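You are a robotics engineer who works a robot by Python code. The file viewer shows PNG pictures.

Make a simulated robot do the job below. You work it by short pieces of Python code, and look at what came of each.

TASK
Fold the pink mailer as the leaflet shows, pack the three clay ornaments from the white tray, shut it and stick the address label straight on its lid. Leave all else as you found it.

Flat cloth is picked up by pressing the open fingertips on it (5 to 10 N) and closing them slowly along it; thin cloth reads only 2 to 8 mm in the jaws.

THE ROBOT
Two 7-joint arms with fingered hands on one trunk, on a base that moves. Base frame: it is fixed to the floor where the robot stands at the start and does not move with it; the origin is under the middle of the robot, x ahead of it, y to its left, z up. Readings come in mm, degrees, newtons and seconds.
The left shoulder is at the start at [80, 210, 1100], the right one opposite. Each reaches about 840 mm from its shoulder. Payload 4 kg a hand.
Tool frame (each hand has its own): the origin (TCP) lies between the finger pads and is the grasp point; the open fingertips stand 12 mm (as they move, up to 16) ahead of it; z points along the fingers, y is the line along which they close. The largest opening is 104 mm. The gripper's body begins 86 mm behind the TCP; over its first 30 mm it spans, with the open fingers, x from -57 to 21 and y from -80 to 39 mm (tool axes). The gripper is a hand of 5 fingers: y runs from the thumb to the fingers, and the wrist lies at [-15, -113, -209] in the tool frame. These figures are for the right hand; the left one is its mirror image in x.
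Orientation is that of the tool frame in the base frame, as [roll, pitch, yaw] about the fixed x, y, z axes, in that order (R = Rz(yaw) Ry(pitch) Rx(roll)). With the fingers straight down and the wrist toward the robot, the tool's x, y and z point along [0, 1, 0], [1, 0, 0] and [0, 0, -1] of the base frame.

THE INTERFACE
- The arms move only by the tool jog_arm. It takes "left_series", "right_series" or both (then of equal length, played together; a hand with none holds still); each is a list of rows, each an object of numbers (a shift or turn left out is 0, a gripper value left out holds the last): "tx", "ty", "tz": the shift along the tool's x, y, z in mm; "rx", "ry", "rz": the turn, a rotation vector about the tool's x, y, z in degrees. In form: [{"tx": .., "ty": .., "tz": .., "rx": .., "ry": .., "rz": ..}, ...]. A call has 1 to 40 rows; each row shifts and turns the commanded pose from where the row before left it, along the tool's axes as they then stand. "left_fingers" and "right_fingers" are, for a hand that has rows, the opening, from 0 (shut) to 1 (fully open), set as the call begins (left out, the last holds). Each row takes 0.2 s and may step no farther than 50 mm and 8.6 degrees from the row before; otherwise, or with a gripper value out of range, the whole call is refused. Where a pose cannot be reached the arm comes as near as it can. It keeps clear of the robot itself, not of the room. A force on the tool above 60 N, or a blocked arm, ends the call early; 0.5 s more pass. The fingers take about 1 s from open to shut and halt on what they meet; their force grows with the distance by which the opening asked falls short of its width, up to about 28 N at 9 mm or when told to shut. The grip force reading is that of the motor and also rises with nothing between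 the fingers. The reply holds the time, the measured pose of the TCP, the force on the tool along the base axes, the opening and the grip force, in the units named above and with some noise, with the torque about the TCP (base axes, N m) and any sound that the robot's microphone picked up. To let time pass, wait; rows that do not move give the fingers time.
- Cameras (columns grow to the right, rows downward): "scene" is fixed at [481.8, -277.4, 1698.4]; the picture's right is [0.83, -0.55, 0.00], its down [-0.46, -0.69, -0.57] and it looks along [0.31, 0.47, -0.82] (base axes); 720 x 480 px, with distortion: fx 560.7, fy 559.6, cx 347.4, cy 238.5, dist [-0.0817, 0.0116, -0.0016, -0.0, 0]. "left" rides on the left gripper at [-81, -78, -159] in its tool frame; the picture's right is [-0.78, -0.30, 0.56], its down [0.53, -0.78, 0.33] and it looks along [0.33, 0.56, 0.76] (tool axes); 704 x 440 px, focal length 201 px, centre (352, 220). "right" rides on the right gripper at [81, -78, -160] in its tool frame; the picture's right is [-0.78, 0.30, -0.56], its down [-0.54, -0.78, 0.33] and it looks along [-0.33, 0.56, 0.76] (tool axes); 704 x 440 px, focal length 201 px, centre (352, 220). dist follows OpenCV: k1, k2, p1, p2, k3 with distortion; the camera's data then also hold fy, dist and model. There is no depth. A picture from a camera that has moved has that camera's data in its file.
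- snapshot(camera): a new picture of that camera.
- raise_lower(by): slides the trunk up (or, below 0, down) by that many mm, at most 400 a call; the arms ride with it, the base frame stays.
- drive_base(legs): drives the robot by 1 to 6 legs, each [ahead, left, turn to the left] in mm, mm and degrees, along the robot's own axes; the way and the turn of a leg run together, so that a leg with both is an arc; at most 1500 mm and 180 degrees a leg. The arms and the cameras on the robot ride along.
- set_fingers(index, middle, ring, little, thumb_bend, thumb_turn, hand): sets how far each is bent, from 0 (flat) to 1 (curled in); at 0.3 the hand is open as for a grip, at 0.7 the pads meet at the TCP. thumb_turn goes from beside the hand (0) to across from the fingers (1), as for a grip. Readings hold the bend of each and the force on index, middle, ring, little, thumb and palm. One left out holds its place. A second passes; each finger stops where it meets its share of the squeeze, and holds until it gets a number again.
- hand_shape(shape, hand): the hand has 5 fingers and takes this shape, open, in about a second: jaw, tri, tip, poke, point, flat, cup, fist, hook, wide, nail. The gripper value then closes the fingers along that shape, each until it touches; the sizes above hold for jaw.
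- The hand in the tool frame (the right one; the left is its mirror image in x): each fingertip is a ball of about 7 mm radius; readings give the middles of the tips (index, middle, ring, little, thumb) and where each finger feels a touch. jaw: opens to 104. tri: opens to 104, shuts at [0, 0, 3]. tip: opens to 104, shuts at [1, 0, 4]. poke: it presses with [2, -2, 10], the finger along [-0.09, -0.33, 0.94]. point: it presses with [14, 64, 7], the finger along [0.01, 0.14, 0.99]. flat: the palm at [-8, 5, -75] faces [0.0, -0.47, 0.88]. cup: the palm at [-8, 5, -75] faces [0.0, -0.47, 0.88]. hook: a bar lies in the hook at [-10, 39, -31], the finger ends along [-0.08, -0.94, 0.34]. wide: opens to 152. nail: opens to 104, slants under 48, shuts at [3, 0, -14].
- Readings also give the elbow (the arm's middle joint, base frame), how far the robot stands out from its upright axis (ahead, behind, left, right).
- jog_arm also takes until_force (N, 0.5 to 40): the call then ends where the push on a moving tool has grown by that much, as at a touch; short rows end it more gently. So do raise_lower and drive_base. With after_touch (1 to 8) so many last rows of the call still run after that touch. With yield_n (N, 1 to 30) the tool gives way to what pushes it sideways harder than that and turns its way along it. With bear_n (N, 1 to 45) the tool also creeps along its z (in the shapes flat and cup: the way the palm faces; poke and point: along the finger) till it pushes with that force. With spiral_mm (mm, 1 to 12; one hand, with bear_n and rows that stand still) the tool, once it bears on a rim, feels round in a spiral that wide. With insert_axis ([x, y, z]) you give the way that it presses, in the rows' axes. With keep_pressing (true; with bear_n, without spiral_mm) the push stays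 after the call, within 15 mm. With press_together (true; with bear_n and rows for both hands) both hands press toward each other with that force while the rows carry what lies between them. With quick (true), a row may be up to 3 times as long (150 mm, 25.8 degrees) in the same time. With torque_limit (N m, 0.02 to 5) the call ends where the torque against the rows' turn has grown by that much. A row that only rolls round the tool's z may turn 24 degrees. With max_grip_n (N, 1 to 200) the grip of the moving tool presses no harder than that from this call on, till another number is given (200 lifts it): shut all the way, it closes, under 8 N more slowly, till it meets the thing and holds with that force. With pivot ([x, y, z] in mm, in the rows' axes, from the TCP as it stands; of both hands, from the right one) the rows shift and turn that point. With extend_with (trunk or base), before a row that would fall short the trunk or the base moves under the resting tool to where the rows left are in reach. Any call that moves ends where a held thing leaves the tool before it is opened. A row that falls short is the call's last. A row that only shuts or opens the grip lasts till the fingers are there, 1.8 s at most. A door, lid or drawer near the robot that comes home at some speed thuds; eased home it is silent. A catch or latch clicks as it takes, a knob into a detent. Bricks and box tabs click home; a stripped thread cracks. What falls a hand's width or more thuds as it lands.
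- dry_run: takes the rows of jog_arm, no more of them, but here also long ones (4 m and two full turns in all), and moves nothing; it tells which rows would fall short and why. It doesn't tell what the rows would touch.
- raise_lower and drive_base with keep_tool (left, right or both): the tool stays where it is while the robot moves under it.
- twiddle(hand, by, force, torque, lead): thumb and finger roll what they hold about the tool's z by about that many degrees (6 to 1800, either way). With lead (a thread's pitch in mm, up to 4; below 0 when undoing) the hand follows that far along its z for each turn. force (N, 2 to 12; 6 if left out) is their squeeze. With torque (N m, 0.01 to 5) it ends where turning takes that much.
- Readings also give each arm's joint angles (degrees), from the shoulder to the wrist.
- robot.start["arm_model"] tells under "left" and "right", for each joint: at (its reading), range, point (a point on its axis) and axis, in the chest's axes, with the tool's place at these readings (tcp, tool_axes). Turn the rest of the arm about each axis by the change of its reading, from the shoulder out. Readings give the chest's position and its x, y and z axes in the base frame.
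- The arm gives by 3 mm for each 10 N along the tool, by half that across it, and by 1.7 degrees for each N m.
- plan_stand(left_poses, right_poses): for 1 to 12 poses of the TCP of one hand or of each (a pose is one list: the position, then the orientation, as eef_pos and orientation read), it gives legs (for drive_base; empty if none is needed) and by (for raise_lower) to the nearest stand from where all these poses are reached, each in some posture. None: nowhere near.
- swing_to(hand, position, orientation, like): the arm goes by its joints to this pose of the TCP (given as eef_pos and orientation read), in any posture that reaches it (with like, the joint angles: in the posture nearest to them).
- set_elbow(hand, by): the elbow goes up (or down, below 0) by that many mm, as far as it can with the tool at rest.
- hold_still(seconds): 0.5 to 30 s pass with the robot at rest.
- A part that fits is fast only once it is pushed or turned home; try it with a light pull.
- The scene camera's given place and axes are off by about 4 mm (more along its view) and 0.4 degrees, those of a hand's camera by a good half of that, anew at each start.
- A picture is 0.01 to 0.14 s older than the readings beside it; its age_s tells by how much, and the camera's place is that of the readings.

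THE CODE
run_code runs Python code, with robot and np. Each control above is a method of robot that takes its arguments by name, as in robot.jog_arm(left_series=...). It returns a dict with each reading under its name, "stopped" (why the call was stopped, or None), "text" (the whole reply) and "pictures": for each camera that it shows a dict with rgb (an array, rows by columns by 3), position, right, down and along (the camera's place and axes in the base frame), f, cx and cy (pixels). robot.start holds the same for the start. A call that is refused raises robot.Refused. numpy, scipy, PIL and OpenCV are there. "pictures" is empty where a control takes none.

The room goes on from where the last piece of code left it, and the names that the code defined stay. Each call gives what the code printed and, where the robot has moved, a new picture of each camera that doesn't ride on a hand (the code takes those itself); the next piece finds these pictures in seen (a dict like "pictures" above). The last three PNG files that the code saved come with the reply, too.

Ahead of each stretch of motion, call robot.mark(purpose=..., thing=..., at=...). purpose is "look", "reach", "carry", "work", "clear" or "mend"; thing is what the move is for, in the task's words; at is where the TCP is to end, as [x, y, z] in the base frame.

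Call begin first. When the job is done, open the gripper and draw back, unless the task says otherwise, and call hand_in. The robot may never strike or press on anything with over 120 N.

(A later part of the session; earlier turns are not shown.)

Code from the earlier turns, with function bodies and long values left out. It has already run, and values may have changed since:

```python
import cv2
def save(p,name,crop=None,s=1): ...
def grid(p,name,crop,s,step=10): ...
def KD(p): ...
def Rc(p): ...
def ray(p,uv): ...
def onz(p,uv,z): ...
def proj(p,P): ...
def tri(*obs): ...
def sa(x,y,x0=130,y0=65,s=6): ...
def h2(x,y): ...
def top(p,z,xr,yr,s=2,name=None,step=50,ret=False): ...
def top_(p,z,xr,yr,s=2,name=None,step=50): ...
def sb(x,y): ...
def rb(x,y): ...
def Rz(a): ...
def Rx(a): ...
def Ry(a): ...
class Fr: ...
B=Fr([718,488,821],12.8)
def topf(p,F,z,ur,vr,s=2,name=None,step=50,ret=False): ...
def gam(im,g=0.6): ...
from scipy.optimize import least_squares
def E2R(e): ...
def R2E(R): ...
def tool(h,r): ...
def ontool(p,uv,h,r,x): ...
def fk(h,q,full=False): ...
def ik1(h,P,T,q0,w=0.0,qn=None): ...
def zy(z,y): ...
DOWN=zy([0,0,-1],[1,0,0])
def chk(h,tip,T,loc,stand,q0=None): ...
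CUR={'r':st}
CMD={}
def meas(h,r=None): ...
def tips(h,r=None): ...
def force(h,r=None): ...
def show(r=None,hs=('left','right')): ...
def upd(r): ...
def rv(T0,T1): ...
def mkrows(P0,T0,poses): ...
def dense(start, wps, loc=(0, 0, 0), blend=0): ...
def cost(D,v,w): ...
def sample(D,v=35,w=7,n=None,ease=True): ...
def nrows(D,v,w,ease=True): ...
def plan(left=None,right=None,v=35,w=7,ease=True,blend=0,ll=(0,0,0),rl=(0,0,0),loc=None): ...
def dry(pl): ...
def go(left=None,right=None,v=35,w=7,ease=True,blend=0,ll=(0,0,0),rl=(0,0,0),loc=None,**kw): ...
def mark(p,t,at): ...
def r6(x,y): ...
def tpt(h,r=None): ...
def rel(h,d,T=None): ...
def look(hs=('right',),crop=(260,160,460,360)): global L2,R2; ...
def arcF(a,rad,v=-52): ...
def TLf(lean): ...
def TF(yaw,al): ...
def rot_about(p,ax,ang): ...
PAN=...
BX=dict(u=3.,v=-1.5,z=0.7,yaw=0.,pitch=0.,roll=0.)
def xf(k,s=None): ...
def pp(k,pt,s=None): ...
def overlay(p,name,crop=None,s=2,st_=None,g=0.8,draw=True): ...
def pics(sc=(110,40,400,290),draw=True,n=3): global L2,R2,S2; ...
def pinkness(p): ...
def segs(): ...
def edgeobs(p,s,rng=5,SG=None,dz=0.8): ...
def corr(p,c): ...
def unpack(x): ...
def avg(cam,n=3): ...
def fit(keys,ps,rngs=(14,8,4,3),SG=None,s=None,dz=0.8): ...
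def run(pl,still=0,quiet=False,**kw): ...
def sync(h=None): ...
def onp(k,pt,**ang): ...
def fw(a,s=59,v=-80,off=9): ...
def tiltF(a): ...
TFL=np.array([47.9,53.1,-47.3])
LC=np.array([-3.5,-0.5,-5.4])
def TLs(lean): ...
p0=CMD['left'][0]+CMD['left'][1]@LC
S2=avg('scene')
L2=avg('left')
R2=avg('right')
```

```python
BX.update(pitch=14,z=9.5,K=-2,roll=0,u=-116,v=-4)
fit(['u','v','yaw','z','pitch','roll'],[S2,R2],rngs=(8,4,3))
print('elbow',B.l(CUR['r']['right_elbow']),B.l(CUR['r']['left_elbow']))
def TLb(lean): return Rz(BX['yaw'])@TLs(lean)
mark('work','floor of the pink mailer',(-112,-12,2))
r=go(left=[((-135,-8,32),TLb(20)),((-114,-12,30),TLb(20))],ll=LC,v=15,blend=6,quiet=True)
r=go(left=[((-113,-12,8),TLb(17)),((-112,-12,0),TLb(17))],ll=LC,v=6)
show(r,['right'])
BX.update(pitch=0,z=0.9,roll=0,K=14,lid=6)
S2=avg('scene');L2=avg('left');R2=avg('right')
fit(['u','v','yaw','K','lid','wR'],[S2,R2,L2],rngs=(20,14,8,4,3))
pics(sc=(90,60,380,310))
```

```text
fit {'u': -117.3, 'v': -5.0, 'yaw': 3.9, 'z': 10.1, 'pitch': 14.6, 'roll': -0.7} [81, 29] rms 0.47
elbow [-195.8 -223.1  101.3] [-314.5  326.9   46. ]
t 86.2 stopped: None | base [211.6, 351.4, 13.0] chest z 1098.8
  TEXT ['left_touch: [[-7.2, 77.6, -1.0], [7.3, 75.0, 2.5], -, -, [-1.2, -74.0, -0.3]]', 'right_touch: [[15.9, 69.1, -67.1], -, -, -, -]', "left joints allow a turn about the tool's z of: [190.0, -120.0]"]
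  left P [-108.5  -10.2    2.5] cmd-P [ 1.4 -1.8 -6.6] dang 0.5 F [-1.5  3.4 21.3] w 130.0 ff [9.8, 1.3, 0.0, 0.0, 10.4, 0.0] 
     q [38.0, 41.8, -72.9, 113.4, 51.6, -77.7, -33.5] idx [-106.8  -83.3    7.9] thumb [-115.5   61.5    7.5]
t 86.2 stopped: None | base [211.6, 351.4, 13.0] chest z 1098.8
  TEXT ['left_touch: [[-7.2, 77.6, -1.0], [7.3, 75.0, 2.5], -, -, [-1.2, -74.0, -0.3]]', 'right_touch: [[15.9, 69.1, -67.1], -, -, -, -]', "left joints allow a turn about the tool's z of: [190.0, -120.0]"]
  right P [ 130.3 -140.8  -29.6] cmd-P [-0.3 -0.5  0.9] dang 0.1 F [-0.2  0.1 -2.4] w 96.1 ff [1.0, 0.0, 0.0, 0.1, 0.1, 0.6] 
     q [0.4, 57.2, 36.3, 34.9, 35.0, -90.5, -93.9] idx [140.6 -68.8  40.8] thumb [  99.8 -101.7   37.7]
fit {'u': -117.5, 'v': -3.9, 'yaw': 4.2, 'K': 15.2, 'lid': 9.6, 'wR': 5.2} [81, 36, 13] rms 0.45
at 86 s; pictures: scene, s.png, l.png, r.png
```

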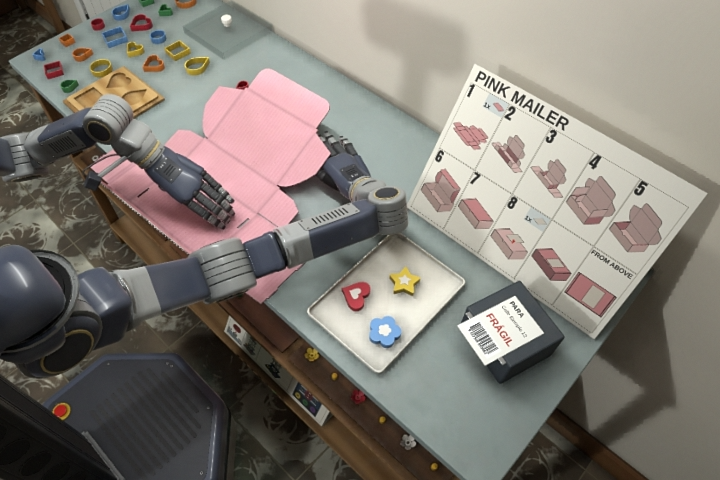

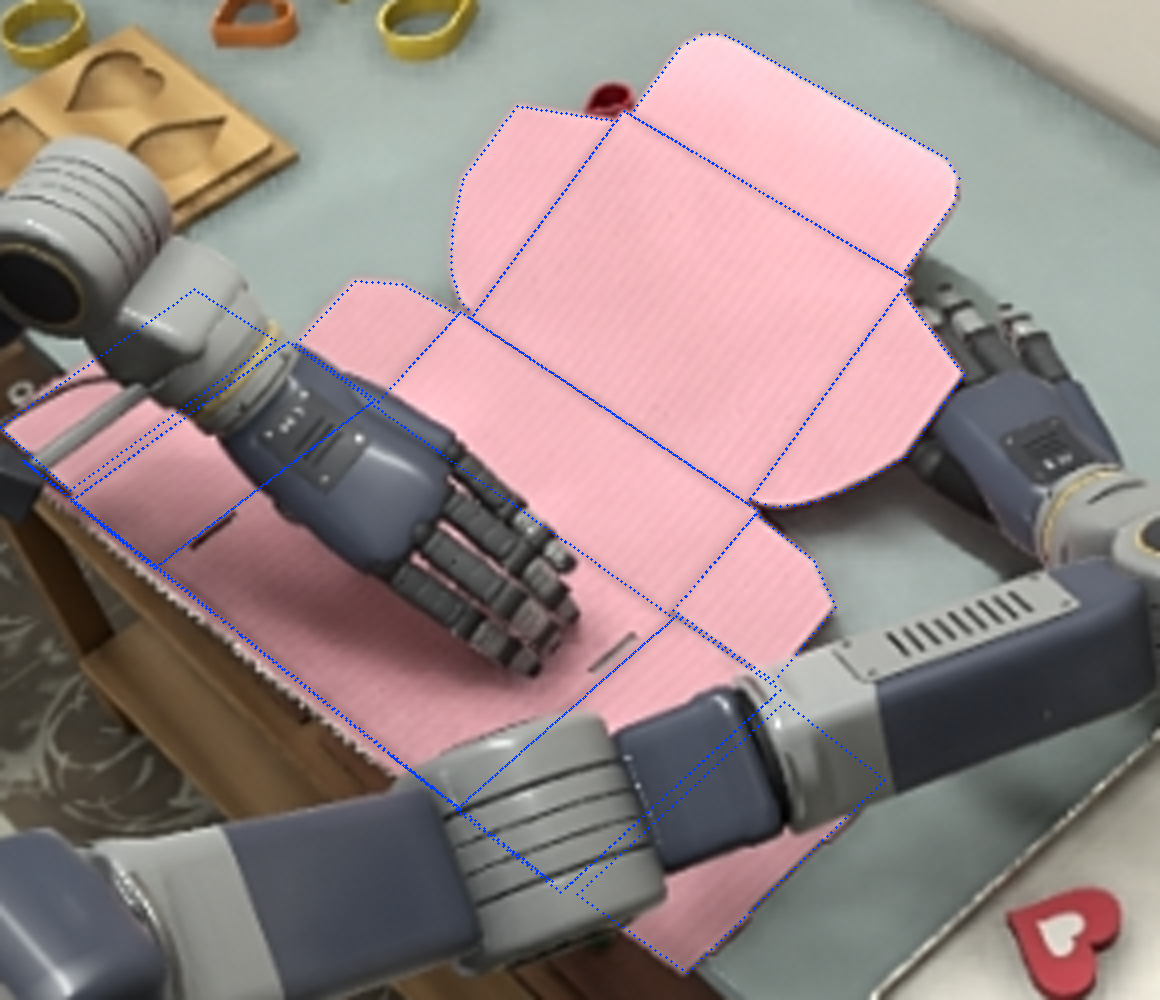

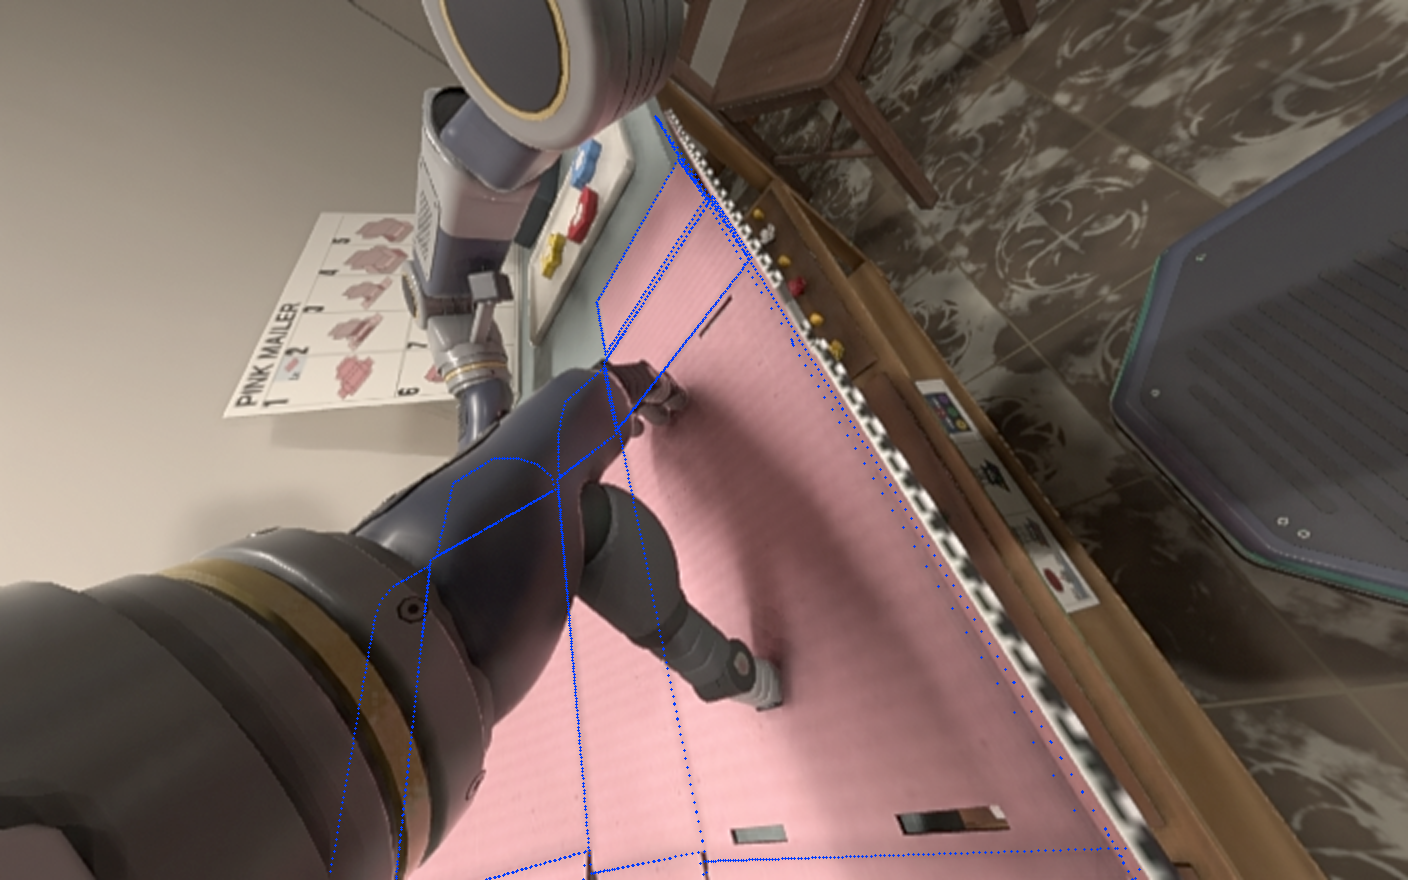

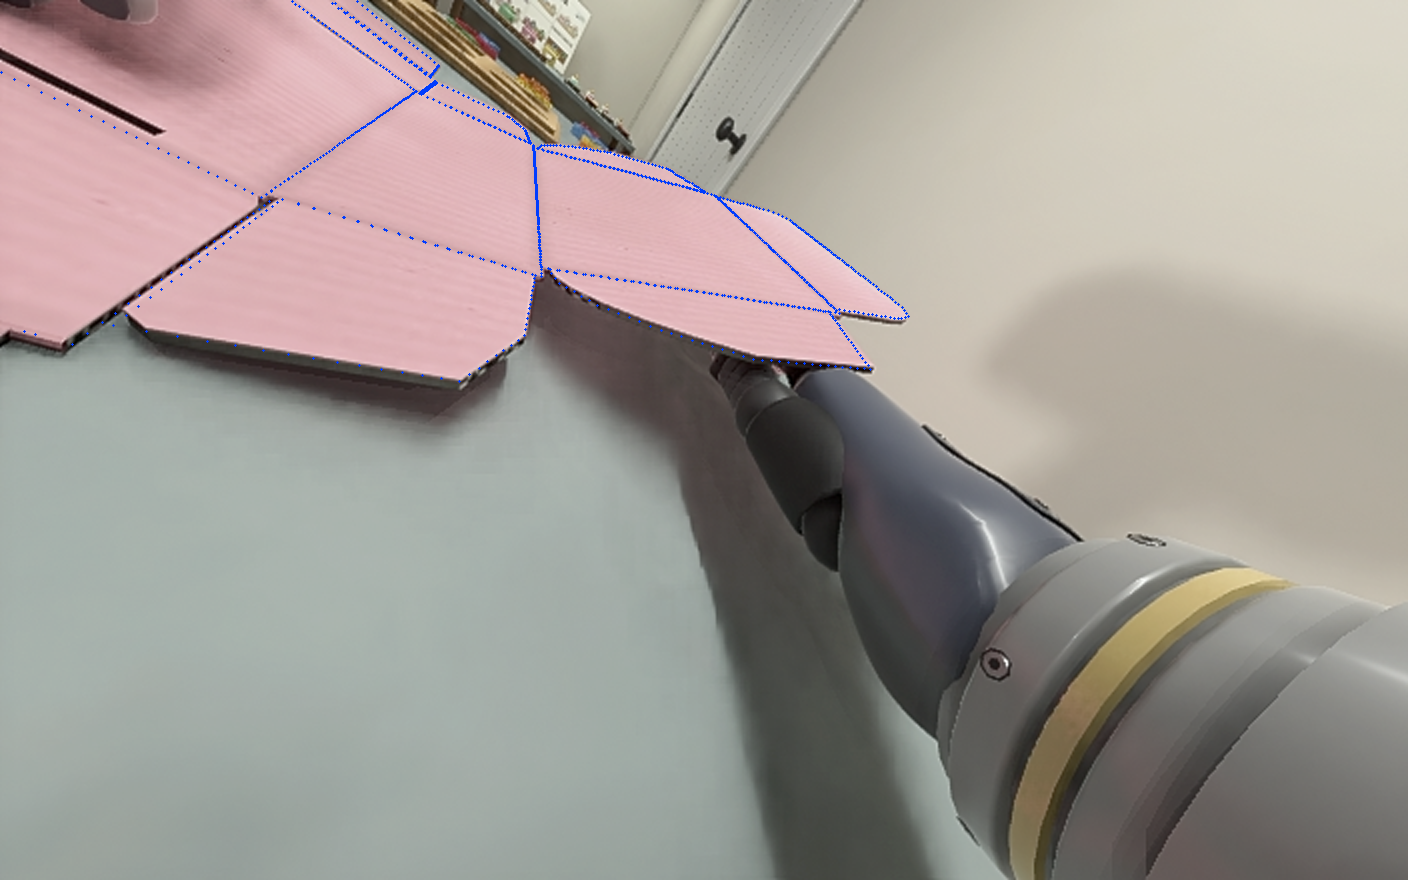

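```python
def chestF(r=None):
    r=r or CUR['r']; return B.l(r['chest position']),B.R.T@np.array(r['chest axes']).T
def simq(h,poses,q=None,r=None):
    c,Rch=chestF(r); q=np.array(q if q is not None else CUR['r'][h+'_joint angles'],float); out=[]
    for P,T in poses:
        q,e,pts=ik1(h,Rch.T@(P-c),Rch.T@T,q); out.append((q.copy(),e,pts@Rch.T+c))
    return out
def cloud(s,skip=()):
    o=[];nm=[]
    for k in PAN:
        if k in skip: continue
        V=np.array(PAN[k][3],float); xs=np.arange(V[:,0].min(),V[:,0].max(),8); ys=np.arange(V[:,1].min(),V[:,1].max(),8)
        G=[(x,y) for x in xs for y in ys if cv2.pointPolygonTest(V.astype(np.float32),(float(x),float(y)),False)>=0]
        for a,b in zip(V,np.roll(V,-1,0)): G+=list(np.linspace(a,b,max(2,int(np.linalg.norm(a-b)/5))))
        o.append(pp(k,np.array(G),s)); nm+=[k]*len(G)
    return np.concatenate(o),np.array(nm)
def segd(X,a,b):
    d=b-a; t=np.clip((X-a)@d/(d@d+1e-9),0,1); return np.linalg.norm(X-a-t[:,None]*d,axis=1)
def armclear(pts,X,nm):
    o=[]
    for n,a,b,rad in (('up',pts[1],pts[3],50),('elb',pts[3],pts[3],58),('fore',pts[4],pts[5],48),('wr',pts[5],pts[6],48)):
        d=segd(X,a,b)-rad; i=d.argmin(); o.append('%s %d %s'%(n,d[i],nm[i]))
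    return ', '.join(o)
def kw_(a,L,v=-108): return onp('K',(71.5+L,v,-9),K=a)
KP=[(25,140,72),(35,138,73),(45,135,75),(60,125,80),(75,112,87),(90,105,92),(105,105,92),(118,105,92)]
wps=[(kw_(a,L),TF(y,0)) for a,L,y in KP]
poses=[(p-T@TFL,T) for p,T in wps]
print(CMD['right'][0]+CMD['right'][1]@TFL)
for (a,L,y),(p,T),(q,e,pts) in zip(KP,wps,simq('right',poses)):
    s=dict(BX); s.update(K=a-3,lid=6); X,nm=cloud(s)
    print(a,p,q.round(0),round(e,1),'elb',pts[3].round(0),'wr',pts[5].round(0),armclear(pts,X,nm))
dry(plan(right=wps,rl=TFL))
```

```text
[  92. -103.   38.]
25 [ 92.2 -96.7  51.9] [ -1.  58.  36.  37.  35. -91. -92.] 0.0 elb [-196. -217.  104.] wr [  83. -328.  117.] up 12 eFR, elb 4 eFR, fore 70 iR, wr 71 wR
35 [ 79.7 -97.6  72.7] [ -2.  57.  36.  43.  35. -96. -88.] 0.0 elb [-199. -211.  100.] wr [  75. -329.  138.] up 7 eFR, elb 0 eFR, fore 75 iR, wr 70 wR
45 [ 63.4 -98.8  90. ] [  -4.   56.   36.   48.   36. -100.  -86.] 0.0 elb [-202. -207.   98.] wr [  66. -331.  155.] up 3 eFR, elb -4 eFR, fore 76 eFR, wr 69 wR
60 [  31.9 -101.1  104.7] [  -5.   55.   36.   54.   37. -108.  -85.] 0.0 elb [-206. -203.   93.] wr [  55. -332.  169.] up -1 eFR, elb -9 eFR, fore 71 eFR, wr 69 wR
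75 [  -0.6 -103.5  106.8] [  -5.   54.   36.   56.   39. -114.  -87.] 0.0 elb [-209. -202.   89.] wr [  50. -330.  172.] up -4 eFR, elb -12 eFR, fore 67 eFR, wr 74 wR
90 [ -29.2 -105.7  105.9] [   1.   50.   21.   59.   53. -115.  -83.] 2.0 elb [-224. -229.   69.] wr [  41. -326.  171.] up 7 eFR, elb 0 eFR, fore 62 eFR, wr 81 wR
105 [ -56.6 -107.7  104.7] [   5.   44.   13.   67.   61. -115.  -78.] 0.4 elb [-248. -244.   48.] wr [  14. -328.  169.] up 30 eFR, elb 22 eFR, fore 50 iR, wr 85 wR
118 [ -79.4 -109.4   97.8] [   7.   39.    9.   73.   65. -115.  -76.] 0.3 elb [-268. -251.   32.] wr [  -9. -330.  163.] up 51 eFR, elb 43 eFR, fore 42 iR, wr 83 eKR
every row is in reach
right fingertips at the last pose, as now bent (base frame): [[688.0, 420.0, 922.0], [707.0, 437.0, 919.0], [731.0, 434.0, 920.0], [759.0, 414.0, 919.0], [672.0, 369.0, 919.0]]
at 86 s; pictures: scene
```

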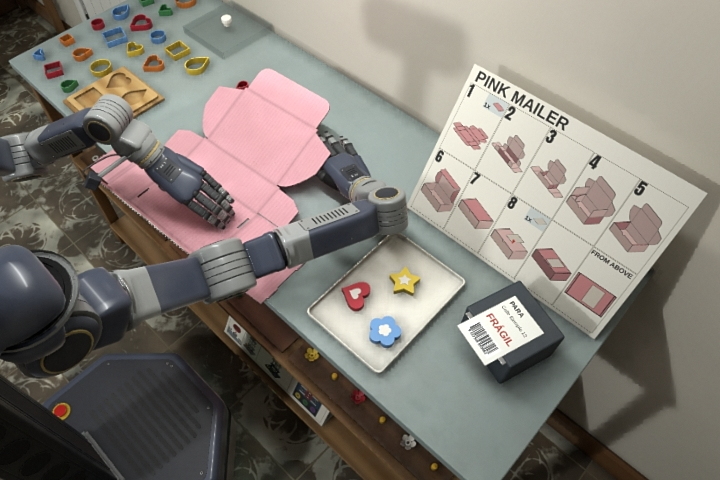

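```python
mark('work','back wall of the pink mailer',poses[-1][0])
r=upd(robot.set_elbow(hand='right',by=-25)); show(r); print('elbow',B.l(r['right_elbow']))
for (a,L,y),(p,T),(q,e,pts) in zip(KP,wps,simq('right',poses)):
    s=dict(BX); s.update(K=a-3,lid=6); X,nm=cloud(s)
    print(a,q.round(0),round(e,1),'elb',pts[3].round(0),armclear(pts,X,nm))
```

```text
t 87.3 stopped: None | base [211.7, 351.3, 13.0] chest z 1098.5
  TEXT ['left_touch: [[-9.6, 76.9, -0.6], -, -, -, [-2.3, -74.2, -0.8]]', 'right_touch: [[13.7, 35.2, -84.0], -, -, -, -]']
  left P [-106.5  -11.2    2.2] cmd-P [-0.5 -0.9 -6.3] dang 0.4 F [ 1.   3.  22.9] w 129.9 ff [12.2, 0.0, 0.0, 0.0, 10.5, 0.1] 
     q [37.7, 42.0, -72.6, 113.2, 51.7, -77.7, -33.3] idx [-106.9  -83.5    7.1] thumb [-115.4   62.1    6.9]
  right P [ 131.  -141.5  -29.7] cmd-P [-1.1  0.3  1. ] dang 0.2 F [-0.1 -1.1 -2.4] w 0.0 ff [1.7, 0.1, 0.1, 0.1, 0.3, 0.1] 
     q [3.8, 55.5, 24.1, 35.0, 45.5, -88.5, -91.3] idx [141.9 -68.2  35.8] thumb [ 102.1 -102.2   38.4]
elbow [-203.7 -240.7   91.7]
25 [  3.  56.  24.  37.  45. -89. -89.] 0.0 elb [-202. -236.   94.] up 17 eFR, elb 9 eFR, fore 65 iR, wr 71 wR
35 [  2.  55.  24.  44.  46. -93. -85.] 0.0 elb [-206. -232.   89.] up 12 eFR, elb 4 eFR, fore 68 iR, wr 70 wR
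45 [  1.  54.  24.  49.  46. -97. -83.] 0.0 elb [-209. -230.   86.] up 9 eFR, elb 1 eFR, fore 72 iR, wr 69 wR
60 [   1.   53.   24.   54.   48. -104.  -82.] 0.0 elb [-213. -228.   81.] up 6 eFR, elb -1 eFR, fore 73 iR, wr 69 wR
75 [   0.   52.   23.   56.   50. -111.  -83.] 0.0 elb [-216. -227.   77.] up 5 eFR, elb -2 eFR, fore 69 eFR, wr 74 wR
90 [   1.   49.   20.   59.   54. -115.  -83.] 0.3 elb [-225. -232.   68.] up 8 eFR, elb 0 eFR, fore 62 eFR, wr 81 wR
105 [   5.   44.   13.   68.   62. -115.  -78.] 0.4 elb [-248. -245.   47.] up 30 eFR, elb 22 eFR, fore 50 iR, wr 85 wR
118 [   7.   39.    9.   73.   65. -115.  -76.] 0.3 elb [-268. -252.   32.] up 51 eFR, elb 43 eFR, fore 42 iR, wr 83 eKR
at 87 s; pictures: scene
```

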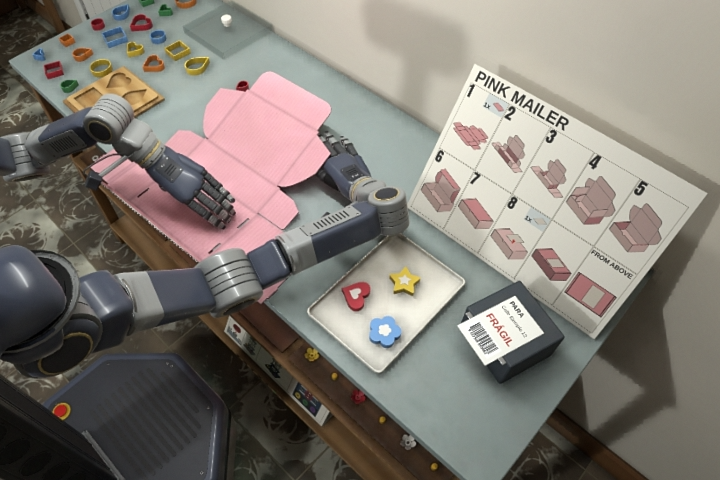

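```python
KP=[(25,138,72,-112),(35,134,73,-116),(45,130,75,-120),(60,120,80,-122)]
r=go(right=[(kw_(a,L,v),TF(y,0)) for a,L,y,v in KP],rl=TFL,v=10)
print('elbow',B.l(r['right_elbow'])); show(r,['left'])
BX.update(K=55,lid=7,wR=5)
S2=avg('scene');L2=avg('left');R2=avg('right')
fit(['u','v','yaw','K','lid','wR'],[S2,R2,L2],rngs=(20,14,8,4,3))
pics(sc=(90,30,380,310))
```

```text
t 89.8 stopped: None | base [211.7, 351.4, 13.0] chest z 1098.6
  TEXT ['left_touch: [[-10.0, 76.9, 0.3], -, -, -, [-2.2, -74.2, -2.0]]', 'right_touch: [-, -, -, -, [48.0, 55.6, -52.7]]', "right joints allow a turn about the tool's z of: [230.0, -50.0]"]
  right P [  73.6 -148.    33.4] cmd-P [-0.3  0.1  0.2] dang 0.5 F [ 2.  -0.2 -0.3] w 0.0 ff [0.1, 0.1, 0.0, 0.0, 2.3, 0.1] 
     q [2.3, 52.3, 23.6, 53.7, 48.3, -105.7, -82.4] idx [ 76.4 -74.7  96.2] thumb [  39.9 -112.   101.4]
elbow [-212.9 -232.9   78.5]
t 89.8 stopped: None | base [211.7, 351.4, 13.0] chest z 1098.6
  TEXT ['left_touch: [[-10.0, 76.9, 0.3], -, -, -, [-2.2, -74.2, -2.0]]', 'right_touch: [-, -, -, -, [48.0, 55.6, -52.7]]', "right joints allow a turn about the tool's z of: [230.0, -50.0]"]
  left P [-106.3  -11.2    2.5] cmd-P [-0.7 -0.8 -6.6] dang 0.6 F [-0.3  2.1 22.6] w 128.7 ff [13.2, 0.0, 0.0, 0.0, 9.7, 0.0] 
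     q [37.8, 41.9, -72.5, 113.2, 51.8, -77.5, -33.4] idx [-107.1  -83.6    7. ] thumb [-115.2   62.1    6.9]
fit {'u': -117.3, 'v': -2.5, 'yaw': 4.3, 'K': 52.0, 'lid': 9.2, 'wR': 6.7} [77, 63, 16] rms 0.55
at 90 s; pictures: scene, s.png, l.png, r.png
```

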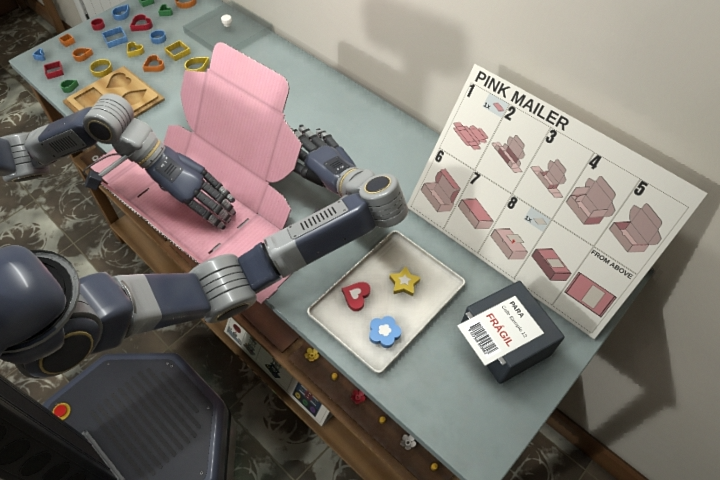

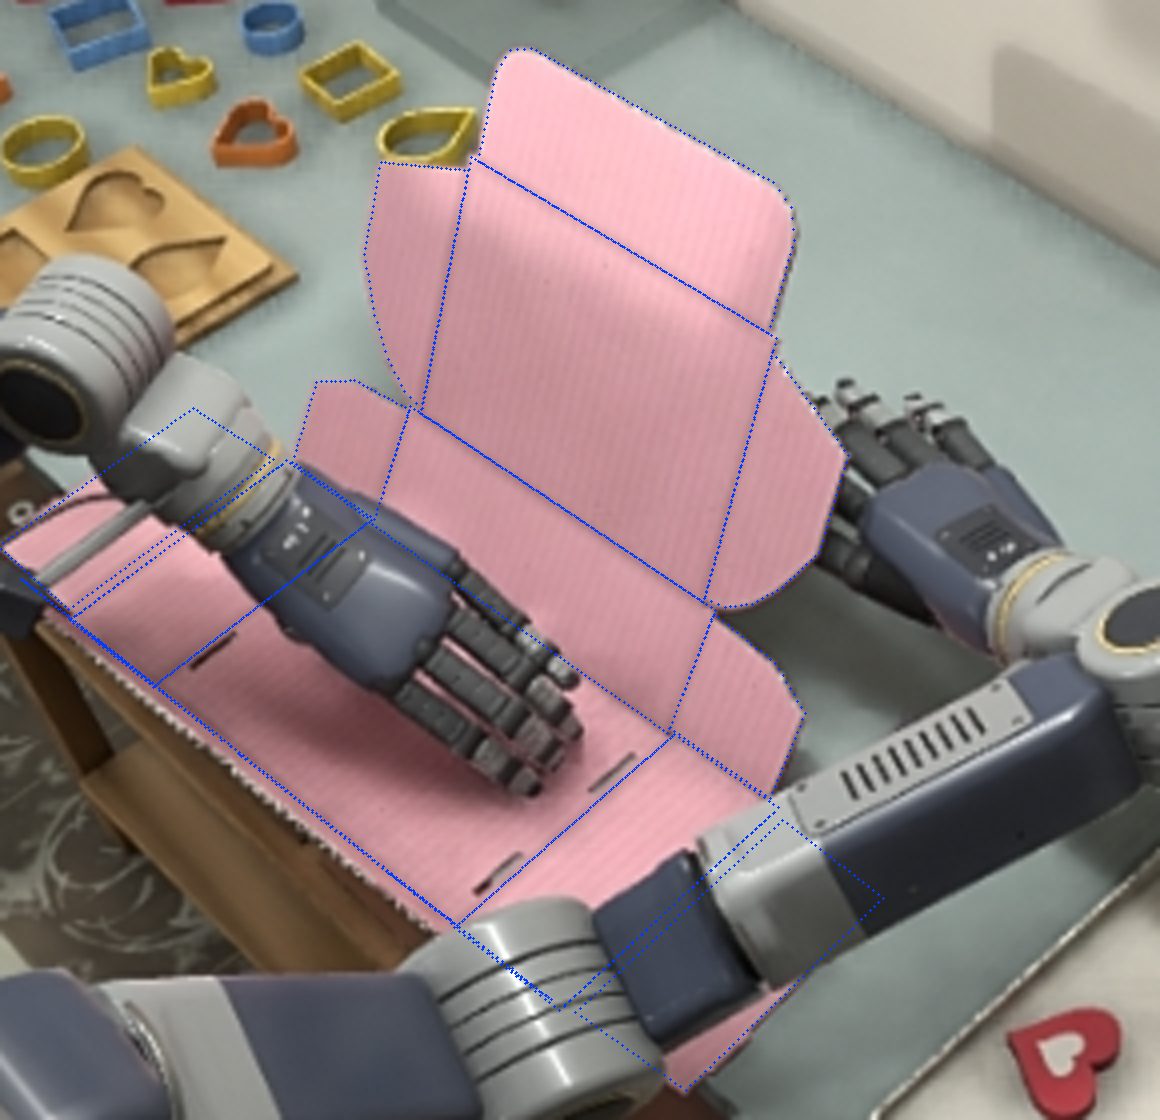

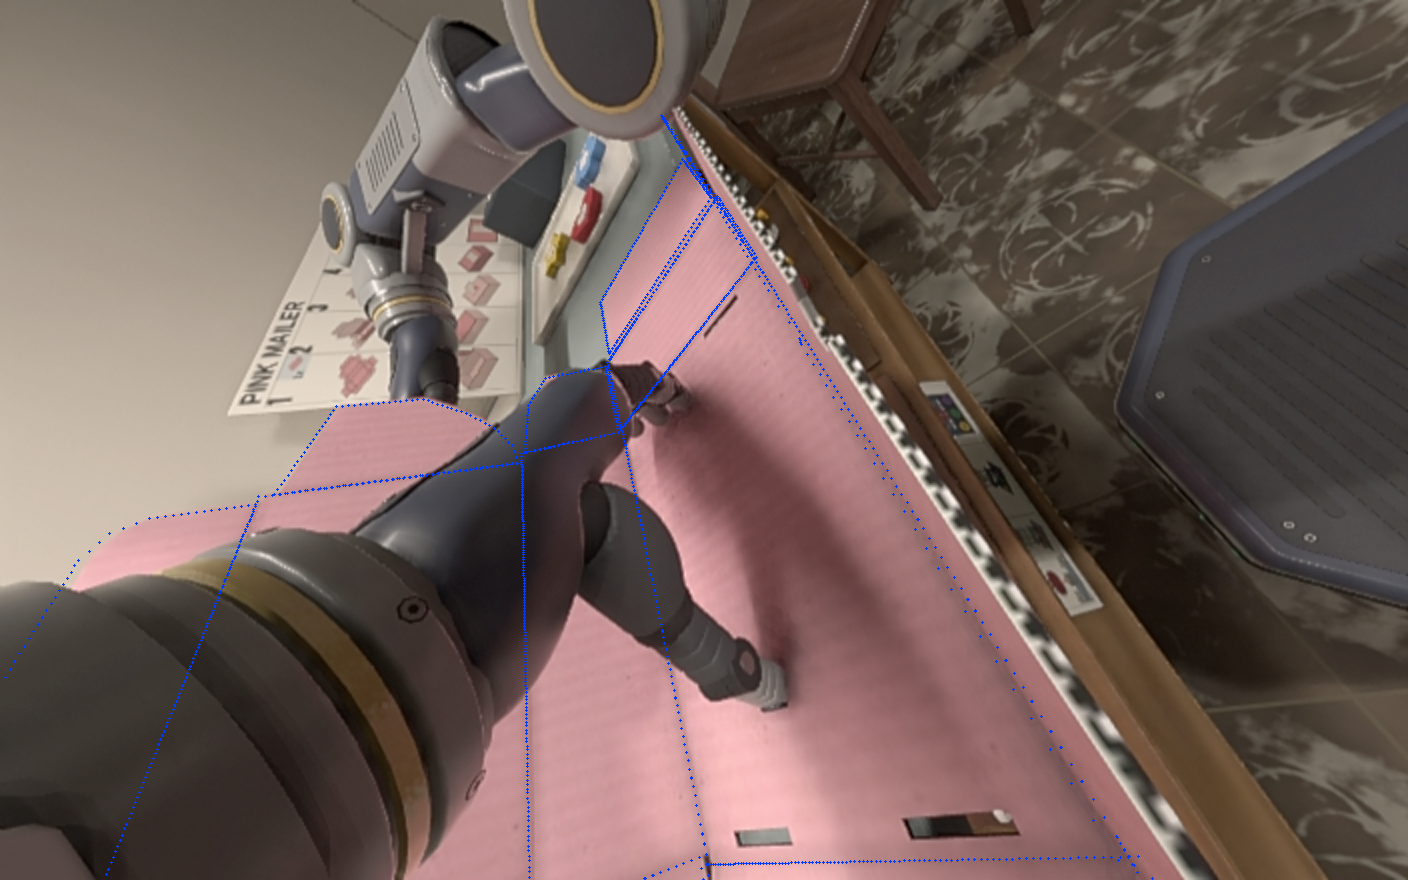

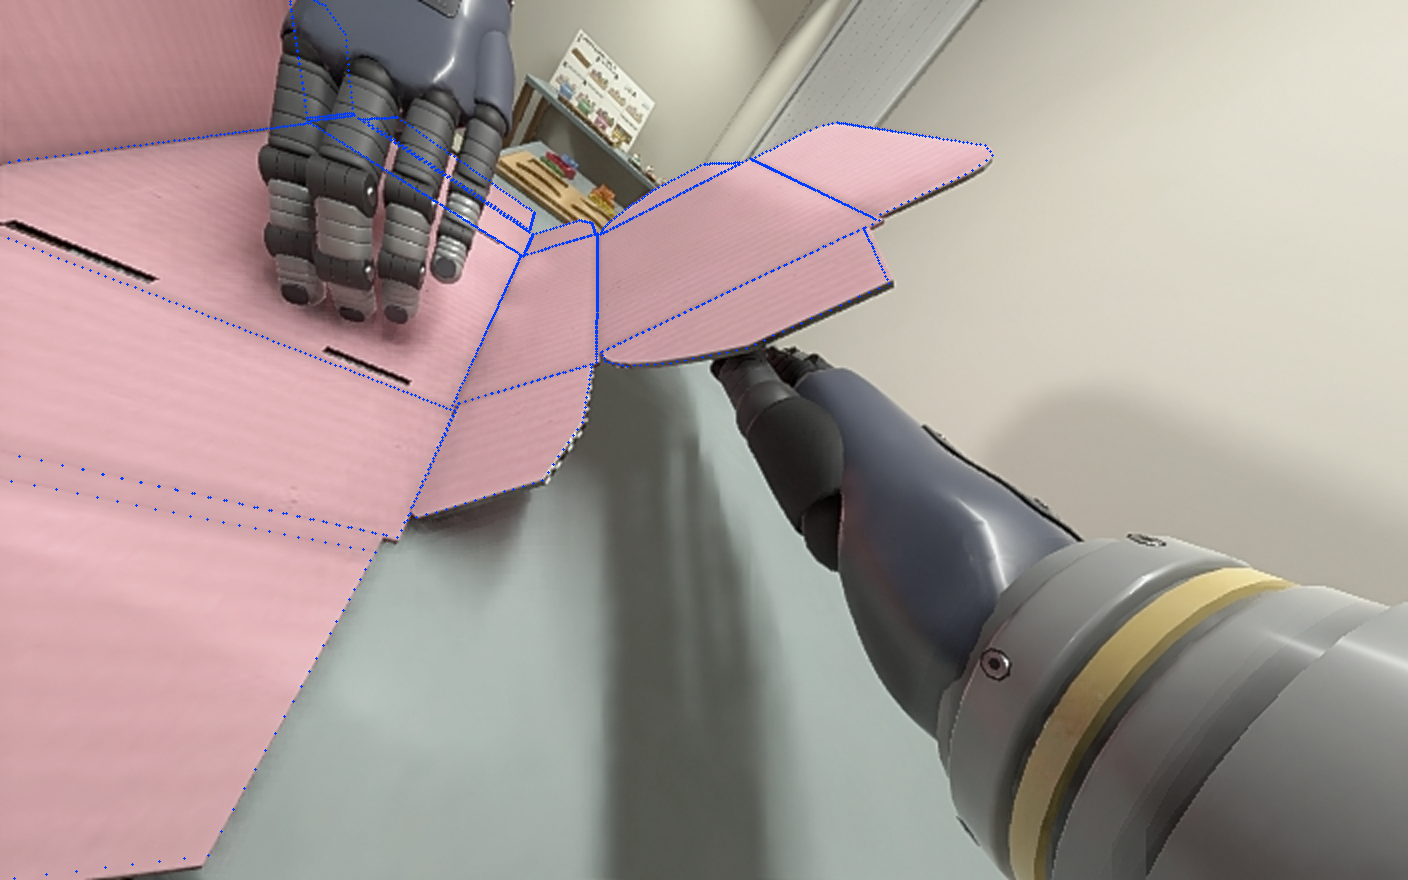

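```python
p0=CMD['left'][0]+CMD['left'][1]@LC; print(p0)
KP=[(75,112,86,-120),(90,104,90,-118),(106,100,92,-116)]
pl=plan(left=[(p0+[-3,0,0],TLb(40))],right=[(kw_(a,L,v),TF(y,0)) for a,L,y,v in KP],ll=LC,rl=TFL,v=10)
dry(pl); r=run(pl)
print('elbow',B.l(r['right_elbow']))
BX.update(K=99,lid=7,wR=5)
S2=avg('scene');L2=avg('left');R2=avg('right')
fit(['u','v','yaw','K','lid','wR'],[S2,R2,L2],rngs=(20,14,8,4,3))
pics(sc=(90,30,380,310))
```

```text
[-112.  -12.    0.]
every row is in reach
left fingertips at the last pose, as now bent (base frame): [[630.0, 382.0, 818.0], [642.0, 388.0, 828.0], [652.0, 390.0, 841.0], [650.0, 393.0, 866.0], [588.0, 521.0, 820.0]]
right fingertips at the last pose, as now bent (base frame): [[713.0, 420.0, 916.0], [730.0, 437.0, 921.0], [755.0, 435.0, 922.0], [783.0, 415.0, 920.0], [696.0, 370.0, 922.0]]
t 92.4 stopped: None | base [211.7, 351.4, 13.0] chest z 1099.4
  TEXT ['left_touch: [[-8.4, 76.3, 0.1], -, -, -, [-3.6, -78.5, -2.2]]', 'right_touch: [-, -, -, -, [47.1, 58.9, -40.3]]', "left joints allow a turn about the tool's z of: [240.0, -260.0]", "right joints allow a turn about the tool's z of: [280.0, -100.0]", 'the right forearm leant on something, up to 18 N']
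  left P [-109.8  -11.5    5.1] cmd-P [ 0.9 -0.4 -7. ] dang 0.8 F [ 0.8  2.8 20.9] w 129.4 ff [12.7, 0.0, 0.0, 0.0, 8.4, 0.0] 
     q [54.8, 29.5, -95.2, 124.9, 22.0, -64.9, -40.1] idx [-110.7  -83.1    7.9] thumb [-119.4   60.6    8. ]
  right P [  -7.2 -136.4   33.8] cmd-P [-0.3 -0.9 -1. ] dang 0.7 F [ 1.3 -0.1  1.7] w 0.0 ff [0.1, 0.1, 0.1, 0.1, 2.0, 0.0] 
     q [5.4, 43.2, 13.1, 67.2, 61.5, -115.3, -79.0] idx [-20.  -63.7  96.5] thumb [ -47.6 -108.2  101.9]
elbow [-249.8 -247.    47.5]
fit {'u': -118.7, 'v': -2.3, 'yaw': 4.8, 'K': 99.1, 'lid': 5.2, 'wR': 3.0} [33, 24, 11] rms 0.66
at 92 s; pictures: scene, s.png, l.png, r.png
```

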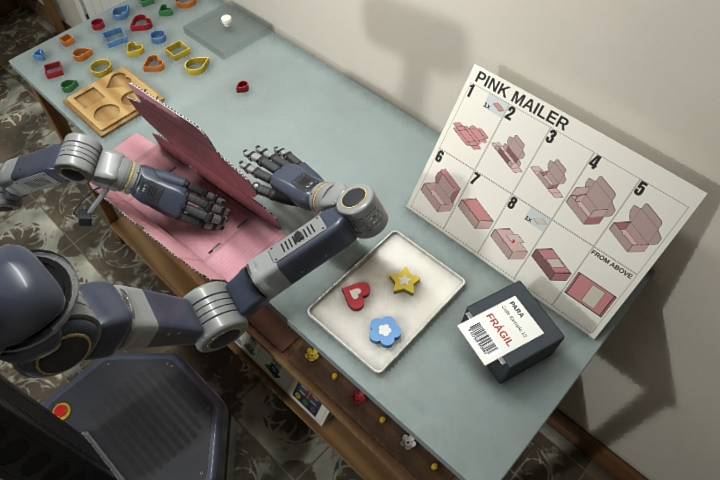

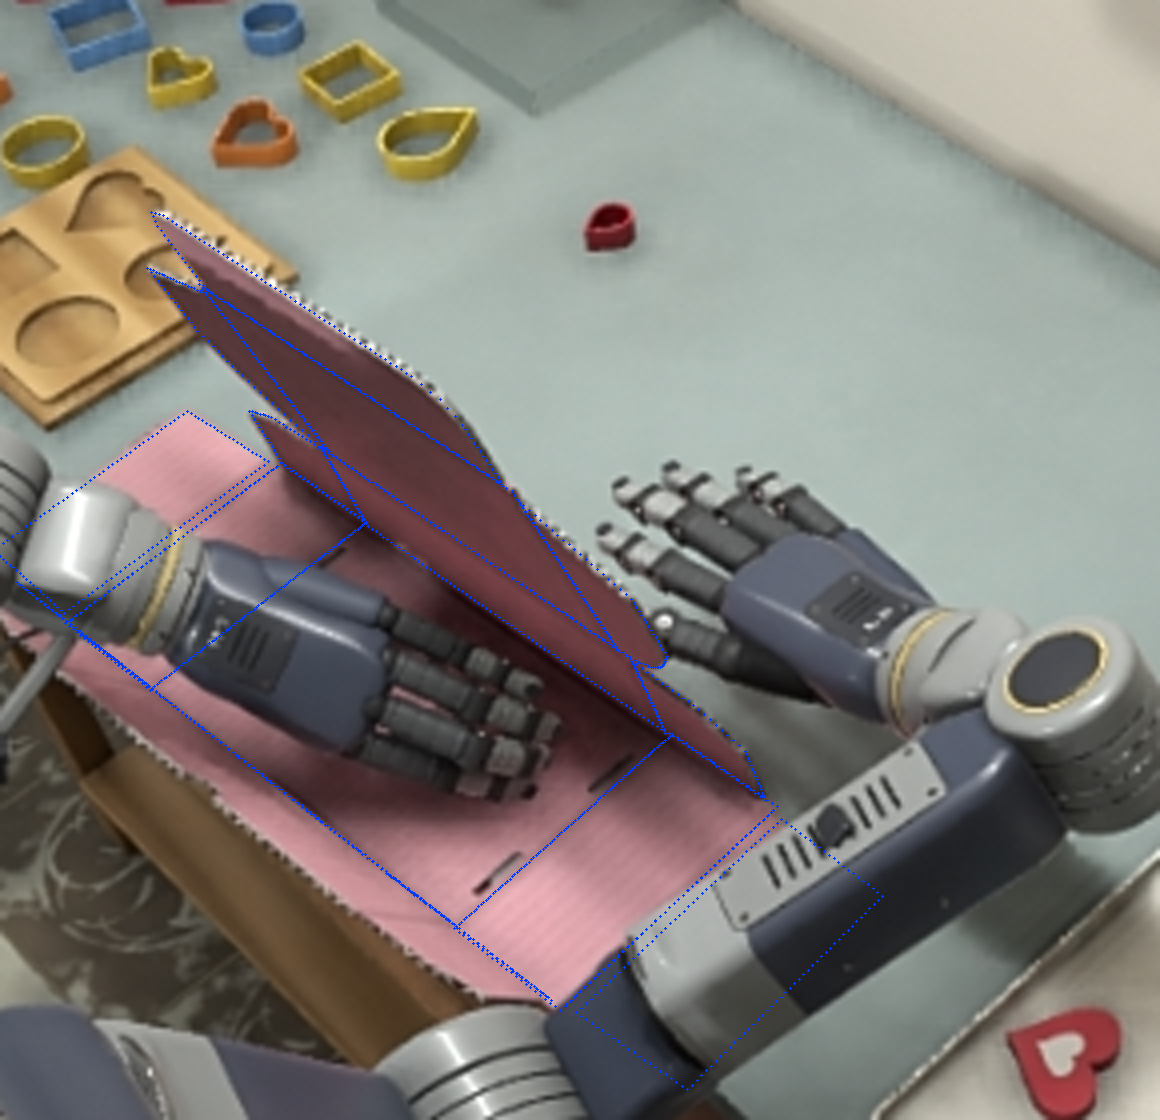

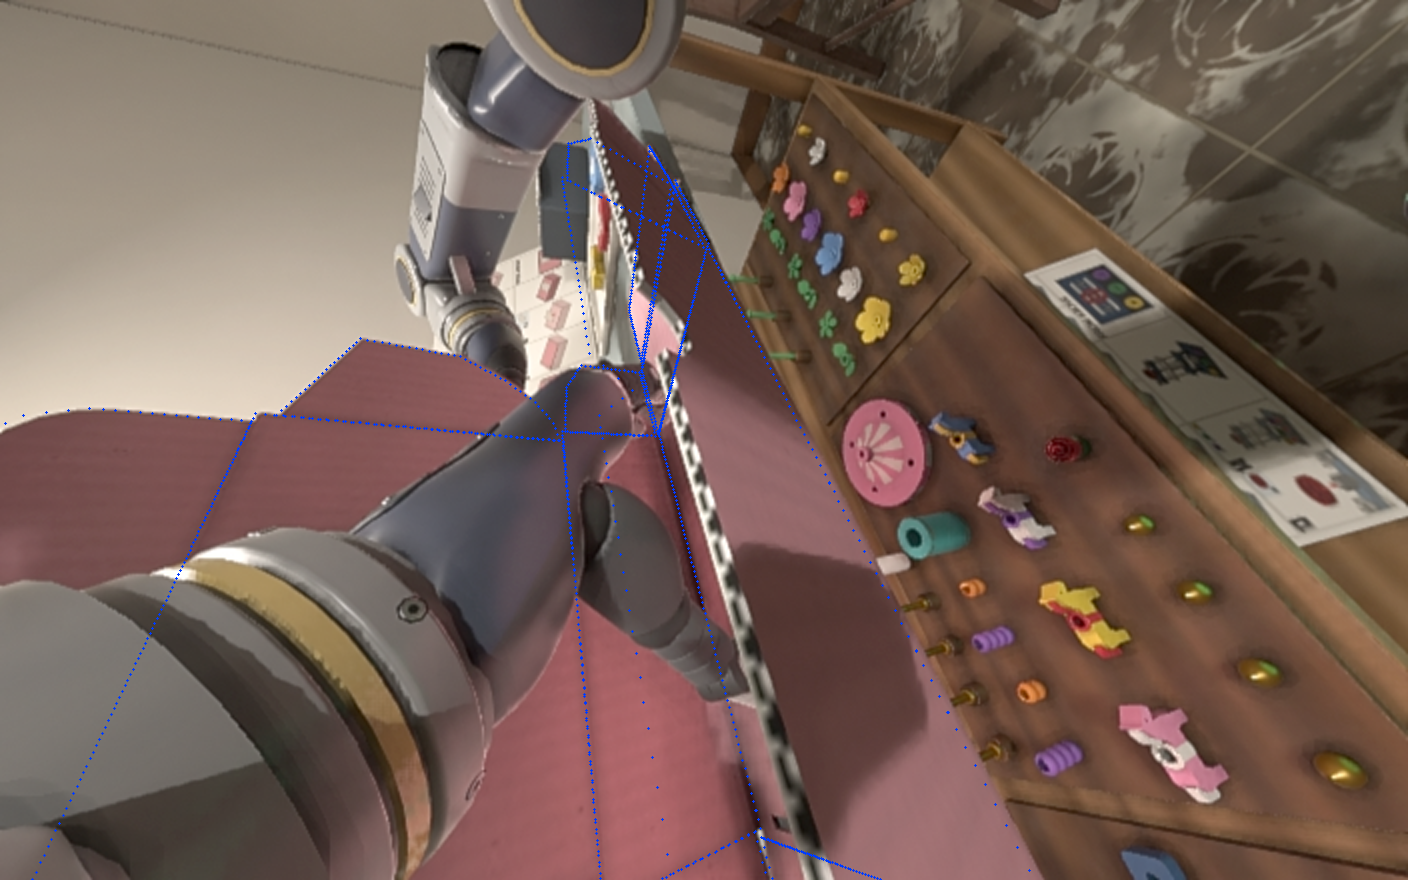

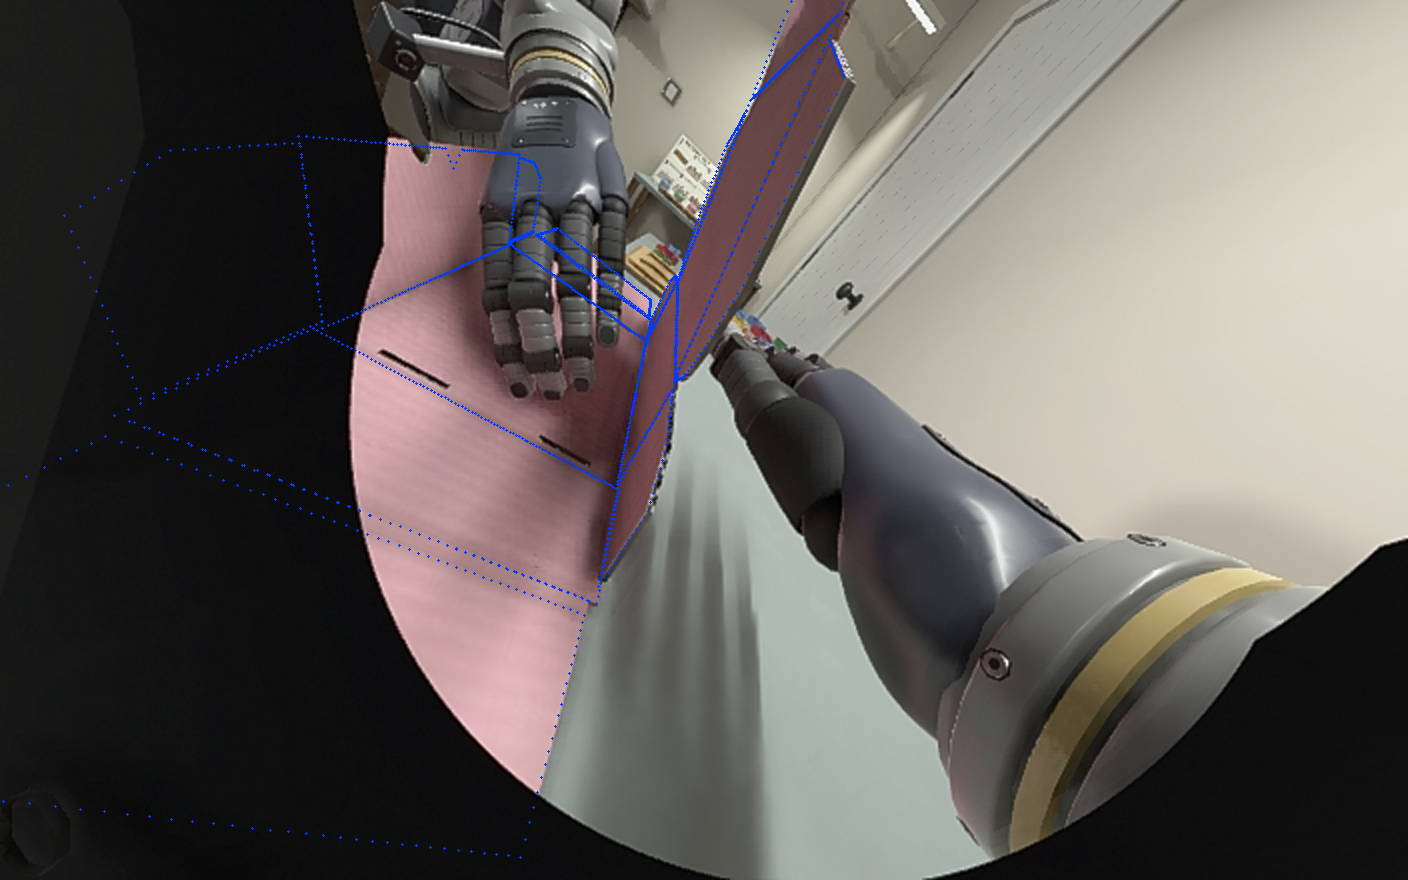

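```python
def fitpts(keys,obs,s=None):
    # obs: (pic, uv, panel, pt) point matches, or (pic, uv, panel, (a,b)) point-on-edge
    s=s if s is not None else BX; x0=np.array([s[k] for k in keys],float)
    def res(x):
        t=dict(s); t.update(zip(keys,x)); o=list((x-x0)/200)
        for p,uv,k,pt in obs:
            q=proj(p,B.w(pp(k,np.array(pt,float),t)))
            if len(q)==1: o+=list(q[0]-uv)
            else:
                d=q[1]-q[0]; d/=np.linalg.norm(d); e=np.array(uv)-q[0]; o.append(d[0]*e[1]-d[1]*e[0])
        return o
    f=least_squares(res,x0); s.update(zip(keys,f.x)); print('fitpts',{k:round(float(s[k]),1) for k in keys},'res',f.fun[len(keys):])
def s4(x,y,c=(90,30)): return sa(x,y,c[0],c[1],4)
FE=((-140.5,-110),(-140.5,110))
fitpts(['F'],[(S2,s4(300,863),'F',FE),(S2,s4(130,725),'F',FE),(L2,h2(675,400),'F',FE),(L2,h2(745,620),'F',FE),(R2,h2(425,162),'F',(-131,0))])
KP=[(115,98,92,-116),(125,96,92,-116)]
wps=[(kw_(a,L,v),TF(y,0)) for a,L,y,v in KP]
for (a,L,y,v),(q,e,pts) in zip(KP,simq('right',[(p-T@TFL,T) for p,T in wps])):
    s=dict(BX); s.update(K=a-6,lid=5); X,nm=cloud(s)
    print(a,q.round(0),round(e,1),'elb',pts[3].round(0),pts[4].round(0),armclear(pts,X,nm))
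```

```text
fitpts {'F': 54.4} res [ 0.8  1.1  0.1 -1.2 -3.8 -1.2]
115 [   7.   40.   11.   70.   64. -115.  -79.] 0.3 elb [-263. -252.   37.] [-184. -279.   89.] up 36 eFR, elb 28 eFR, fore 43 iR, wr 84 iR
125 [   8.   37.    9.   73.   65. -115.  -78.] 0.3 elb [-277. -254.   28.] [-198. -280.   79.] up 49 eFR, elb 41 eFR, fore 39 iR, wr 73 iR
at 92 s; pictures: none, as the robot has not moved
```

```python
r=go(right=wps,rl=TFL,v=10)
show(r,['left'])
BX.update(K=117,lid=5,wR=3)
S2=avg('scene');L2=avg('left');R2=avg('right')
fit(['u','v','yaw','K','lid','wR'],[S2,R2,L2],rngs=(14,8,4,3))
pics(sc=(90,30,380,310))
```

```text
t 93.9 stopped: None | base [211.7, 351.4, 13.0] chest z 1098.2
  TEXT ['left_touch: [[-9.7, 77.4, 0.3], -, -, -, [-4.4, -78.3, -1.8]]', 'right_touch: [-, -, -, -, [48.5, 57.9, -39.1]]', "right joints allow a turn about the tool's z of: [140.0, -110.0]"]
  right P [ -35.3 -137.8   19. ] cmd-P [-1.3 -1.2 -1. ] dang 0.7 F [0.9 0.6 1.5] w 0.0 ff [0.1, 0.0, 0.0, 0.0, 2.1, 0.1] 
     q [9.0, 36.7, 7.8, 74.3, 66.3, -114.6, -77.3] idx [-47.3 -66.5  77.2] thumb [ -76.5 -110.5   87.9]
t 93.9 stopped: None | base [211.7, 351.4, 13.0] chest z 1098.2
  TEXT ['left_touch: [[-9.7, 77.4, 0.3], -, -, -, [-4.4, -78.3, -1.8]]', 'right_touch: [-, -, -, -, [48.5, 57.9, -39.1]]', "right joints allow a turn about the tool's z of: [140.0, -110.0]"]
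  left P [-109.5  -11.4    5.5] cmd-P [ 0.6 -0.5 -7.4] dang 0.6 F [ 2.9  1.4 22.8] w 129.6 ff [13.0, 0.0, 0.0, 0.0, 9.4, 0.0] 
     q [54.3, 29.5, -94.7, 124.9, 21.9, -65.2, -40.0] idx [-110.2  -82.9    7.1] thumb [-119.4   60.8    8.3]
fit {'u': -118.1, 'v': -1.6, 'yaw': 4.5, 'K': 119.7, 'lid': 3.7, 'wR': 5.1} [31, 39, 9] rms 0.54
at 94 s; pictures: scene, s.png, l.png, r.png
```

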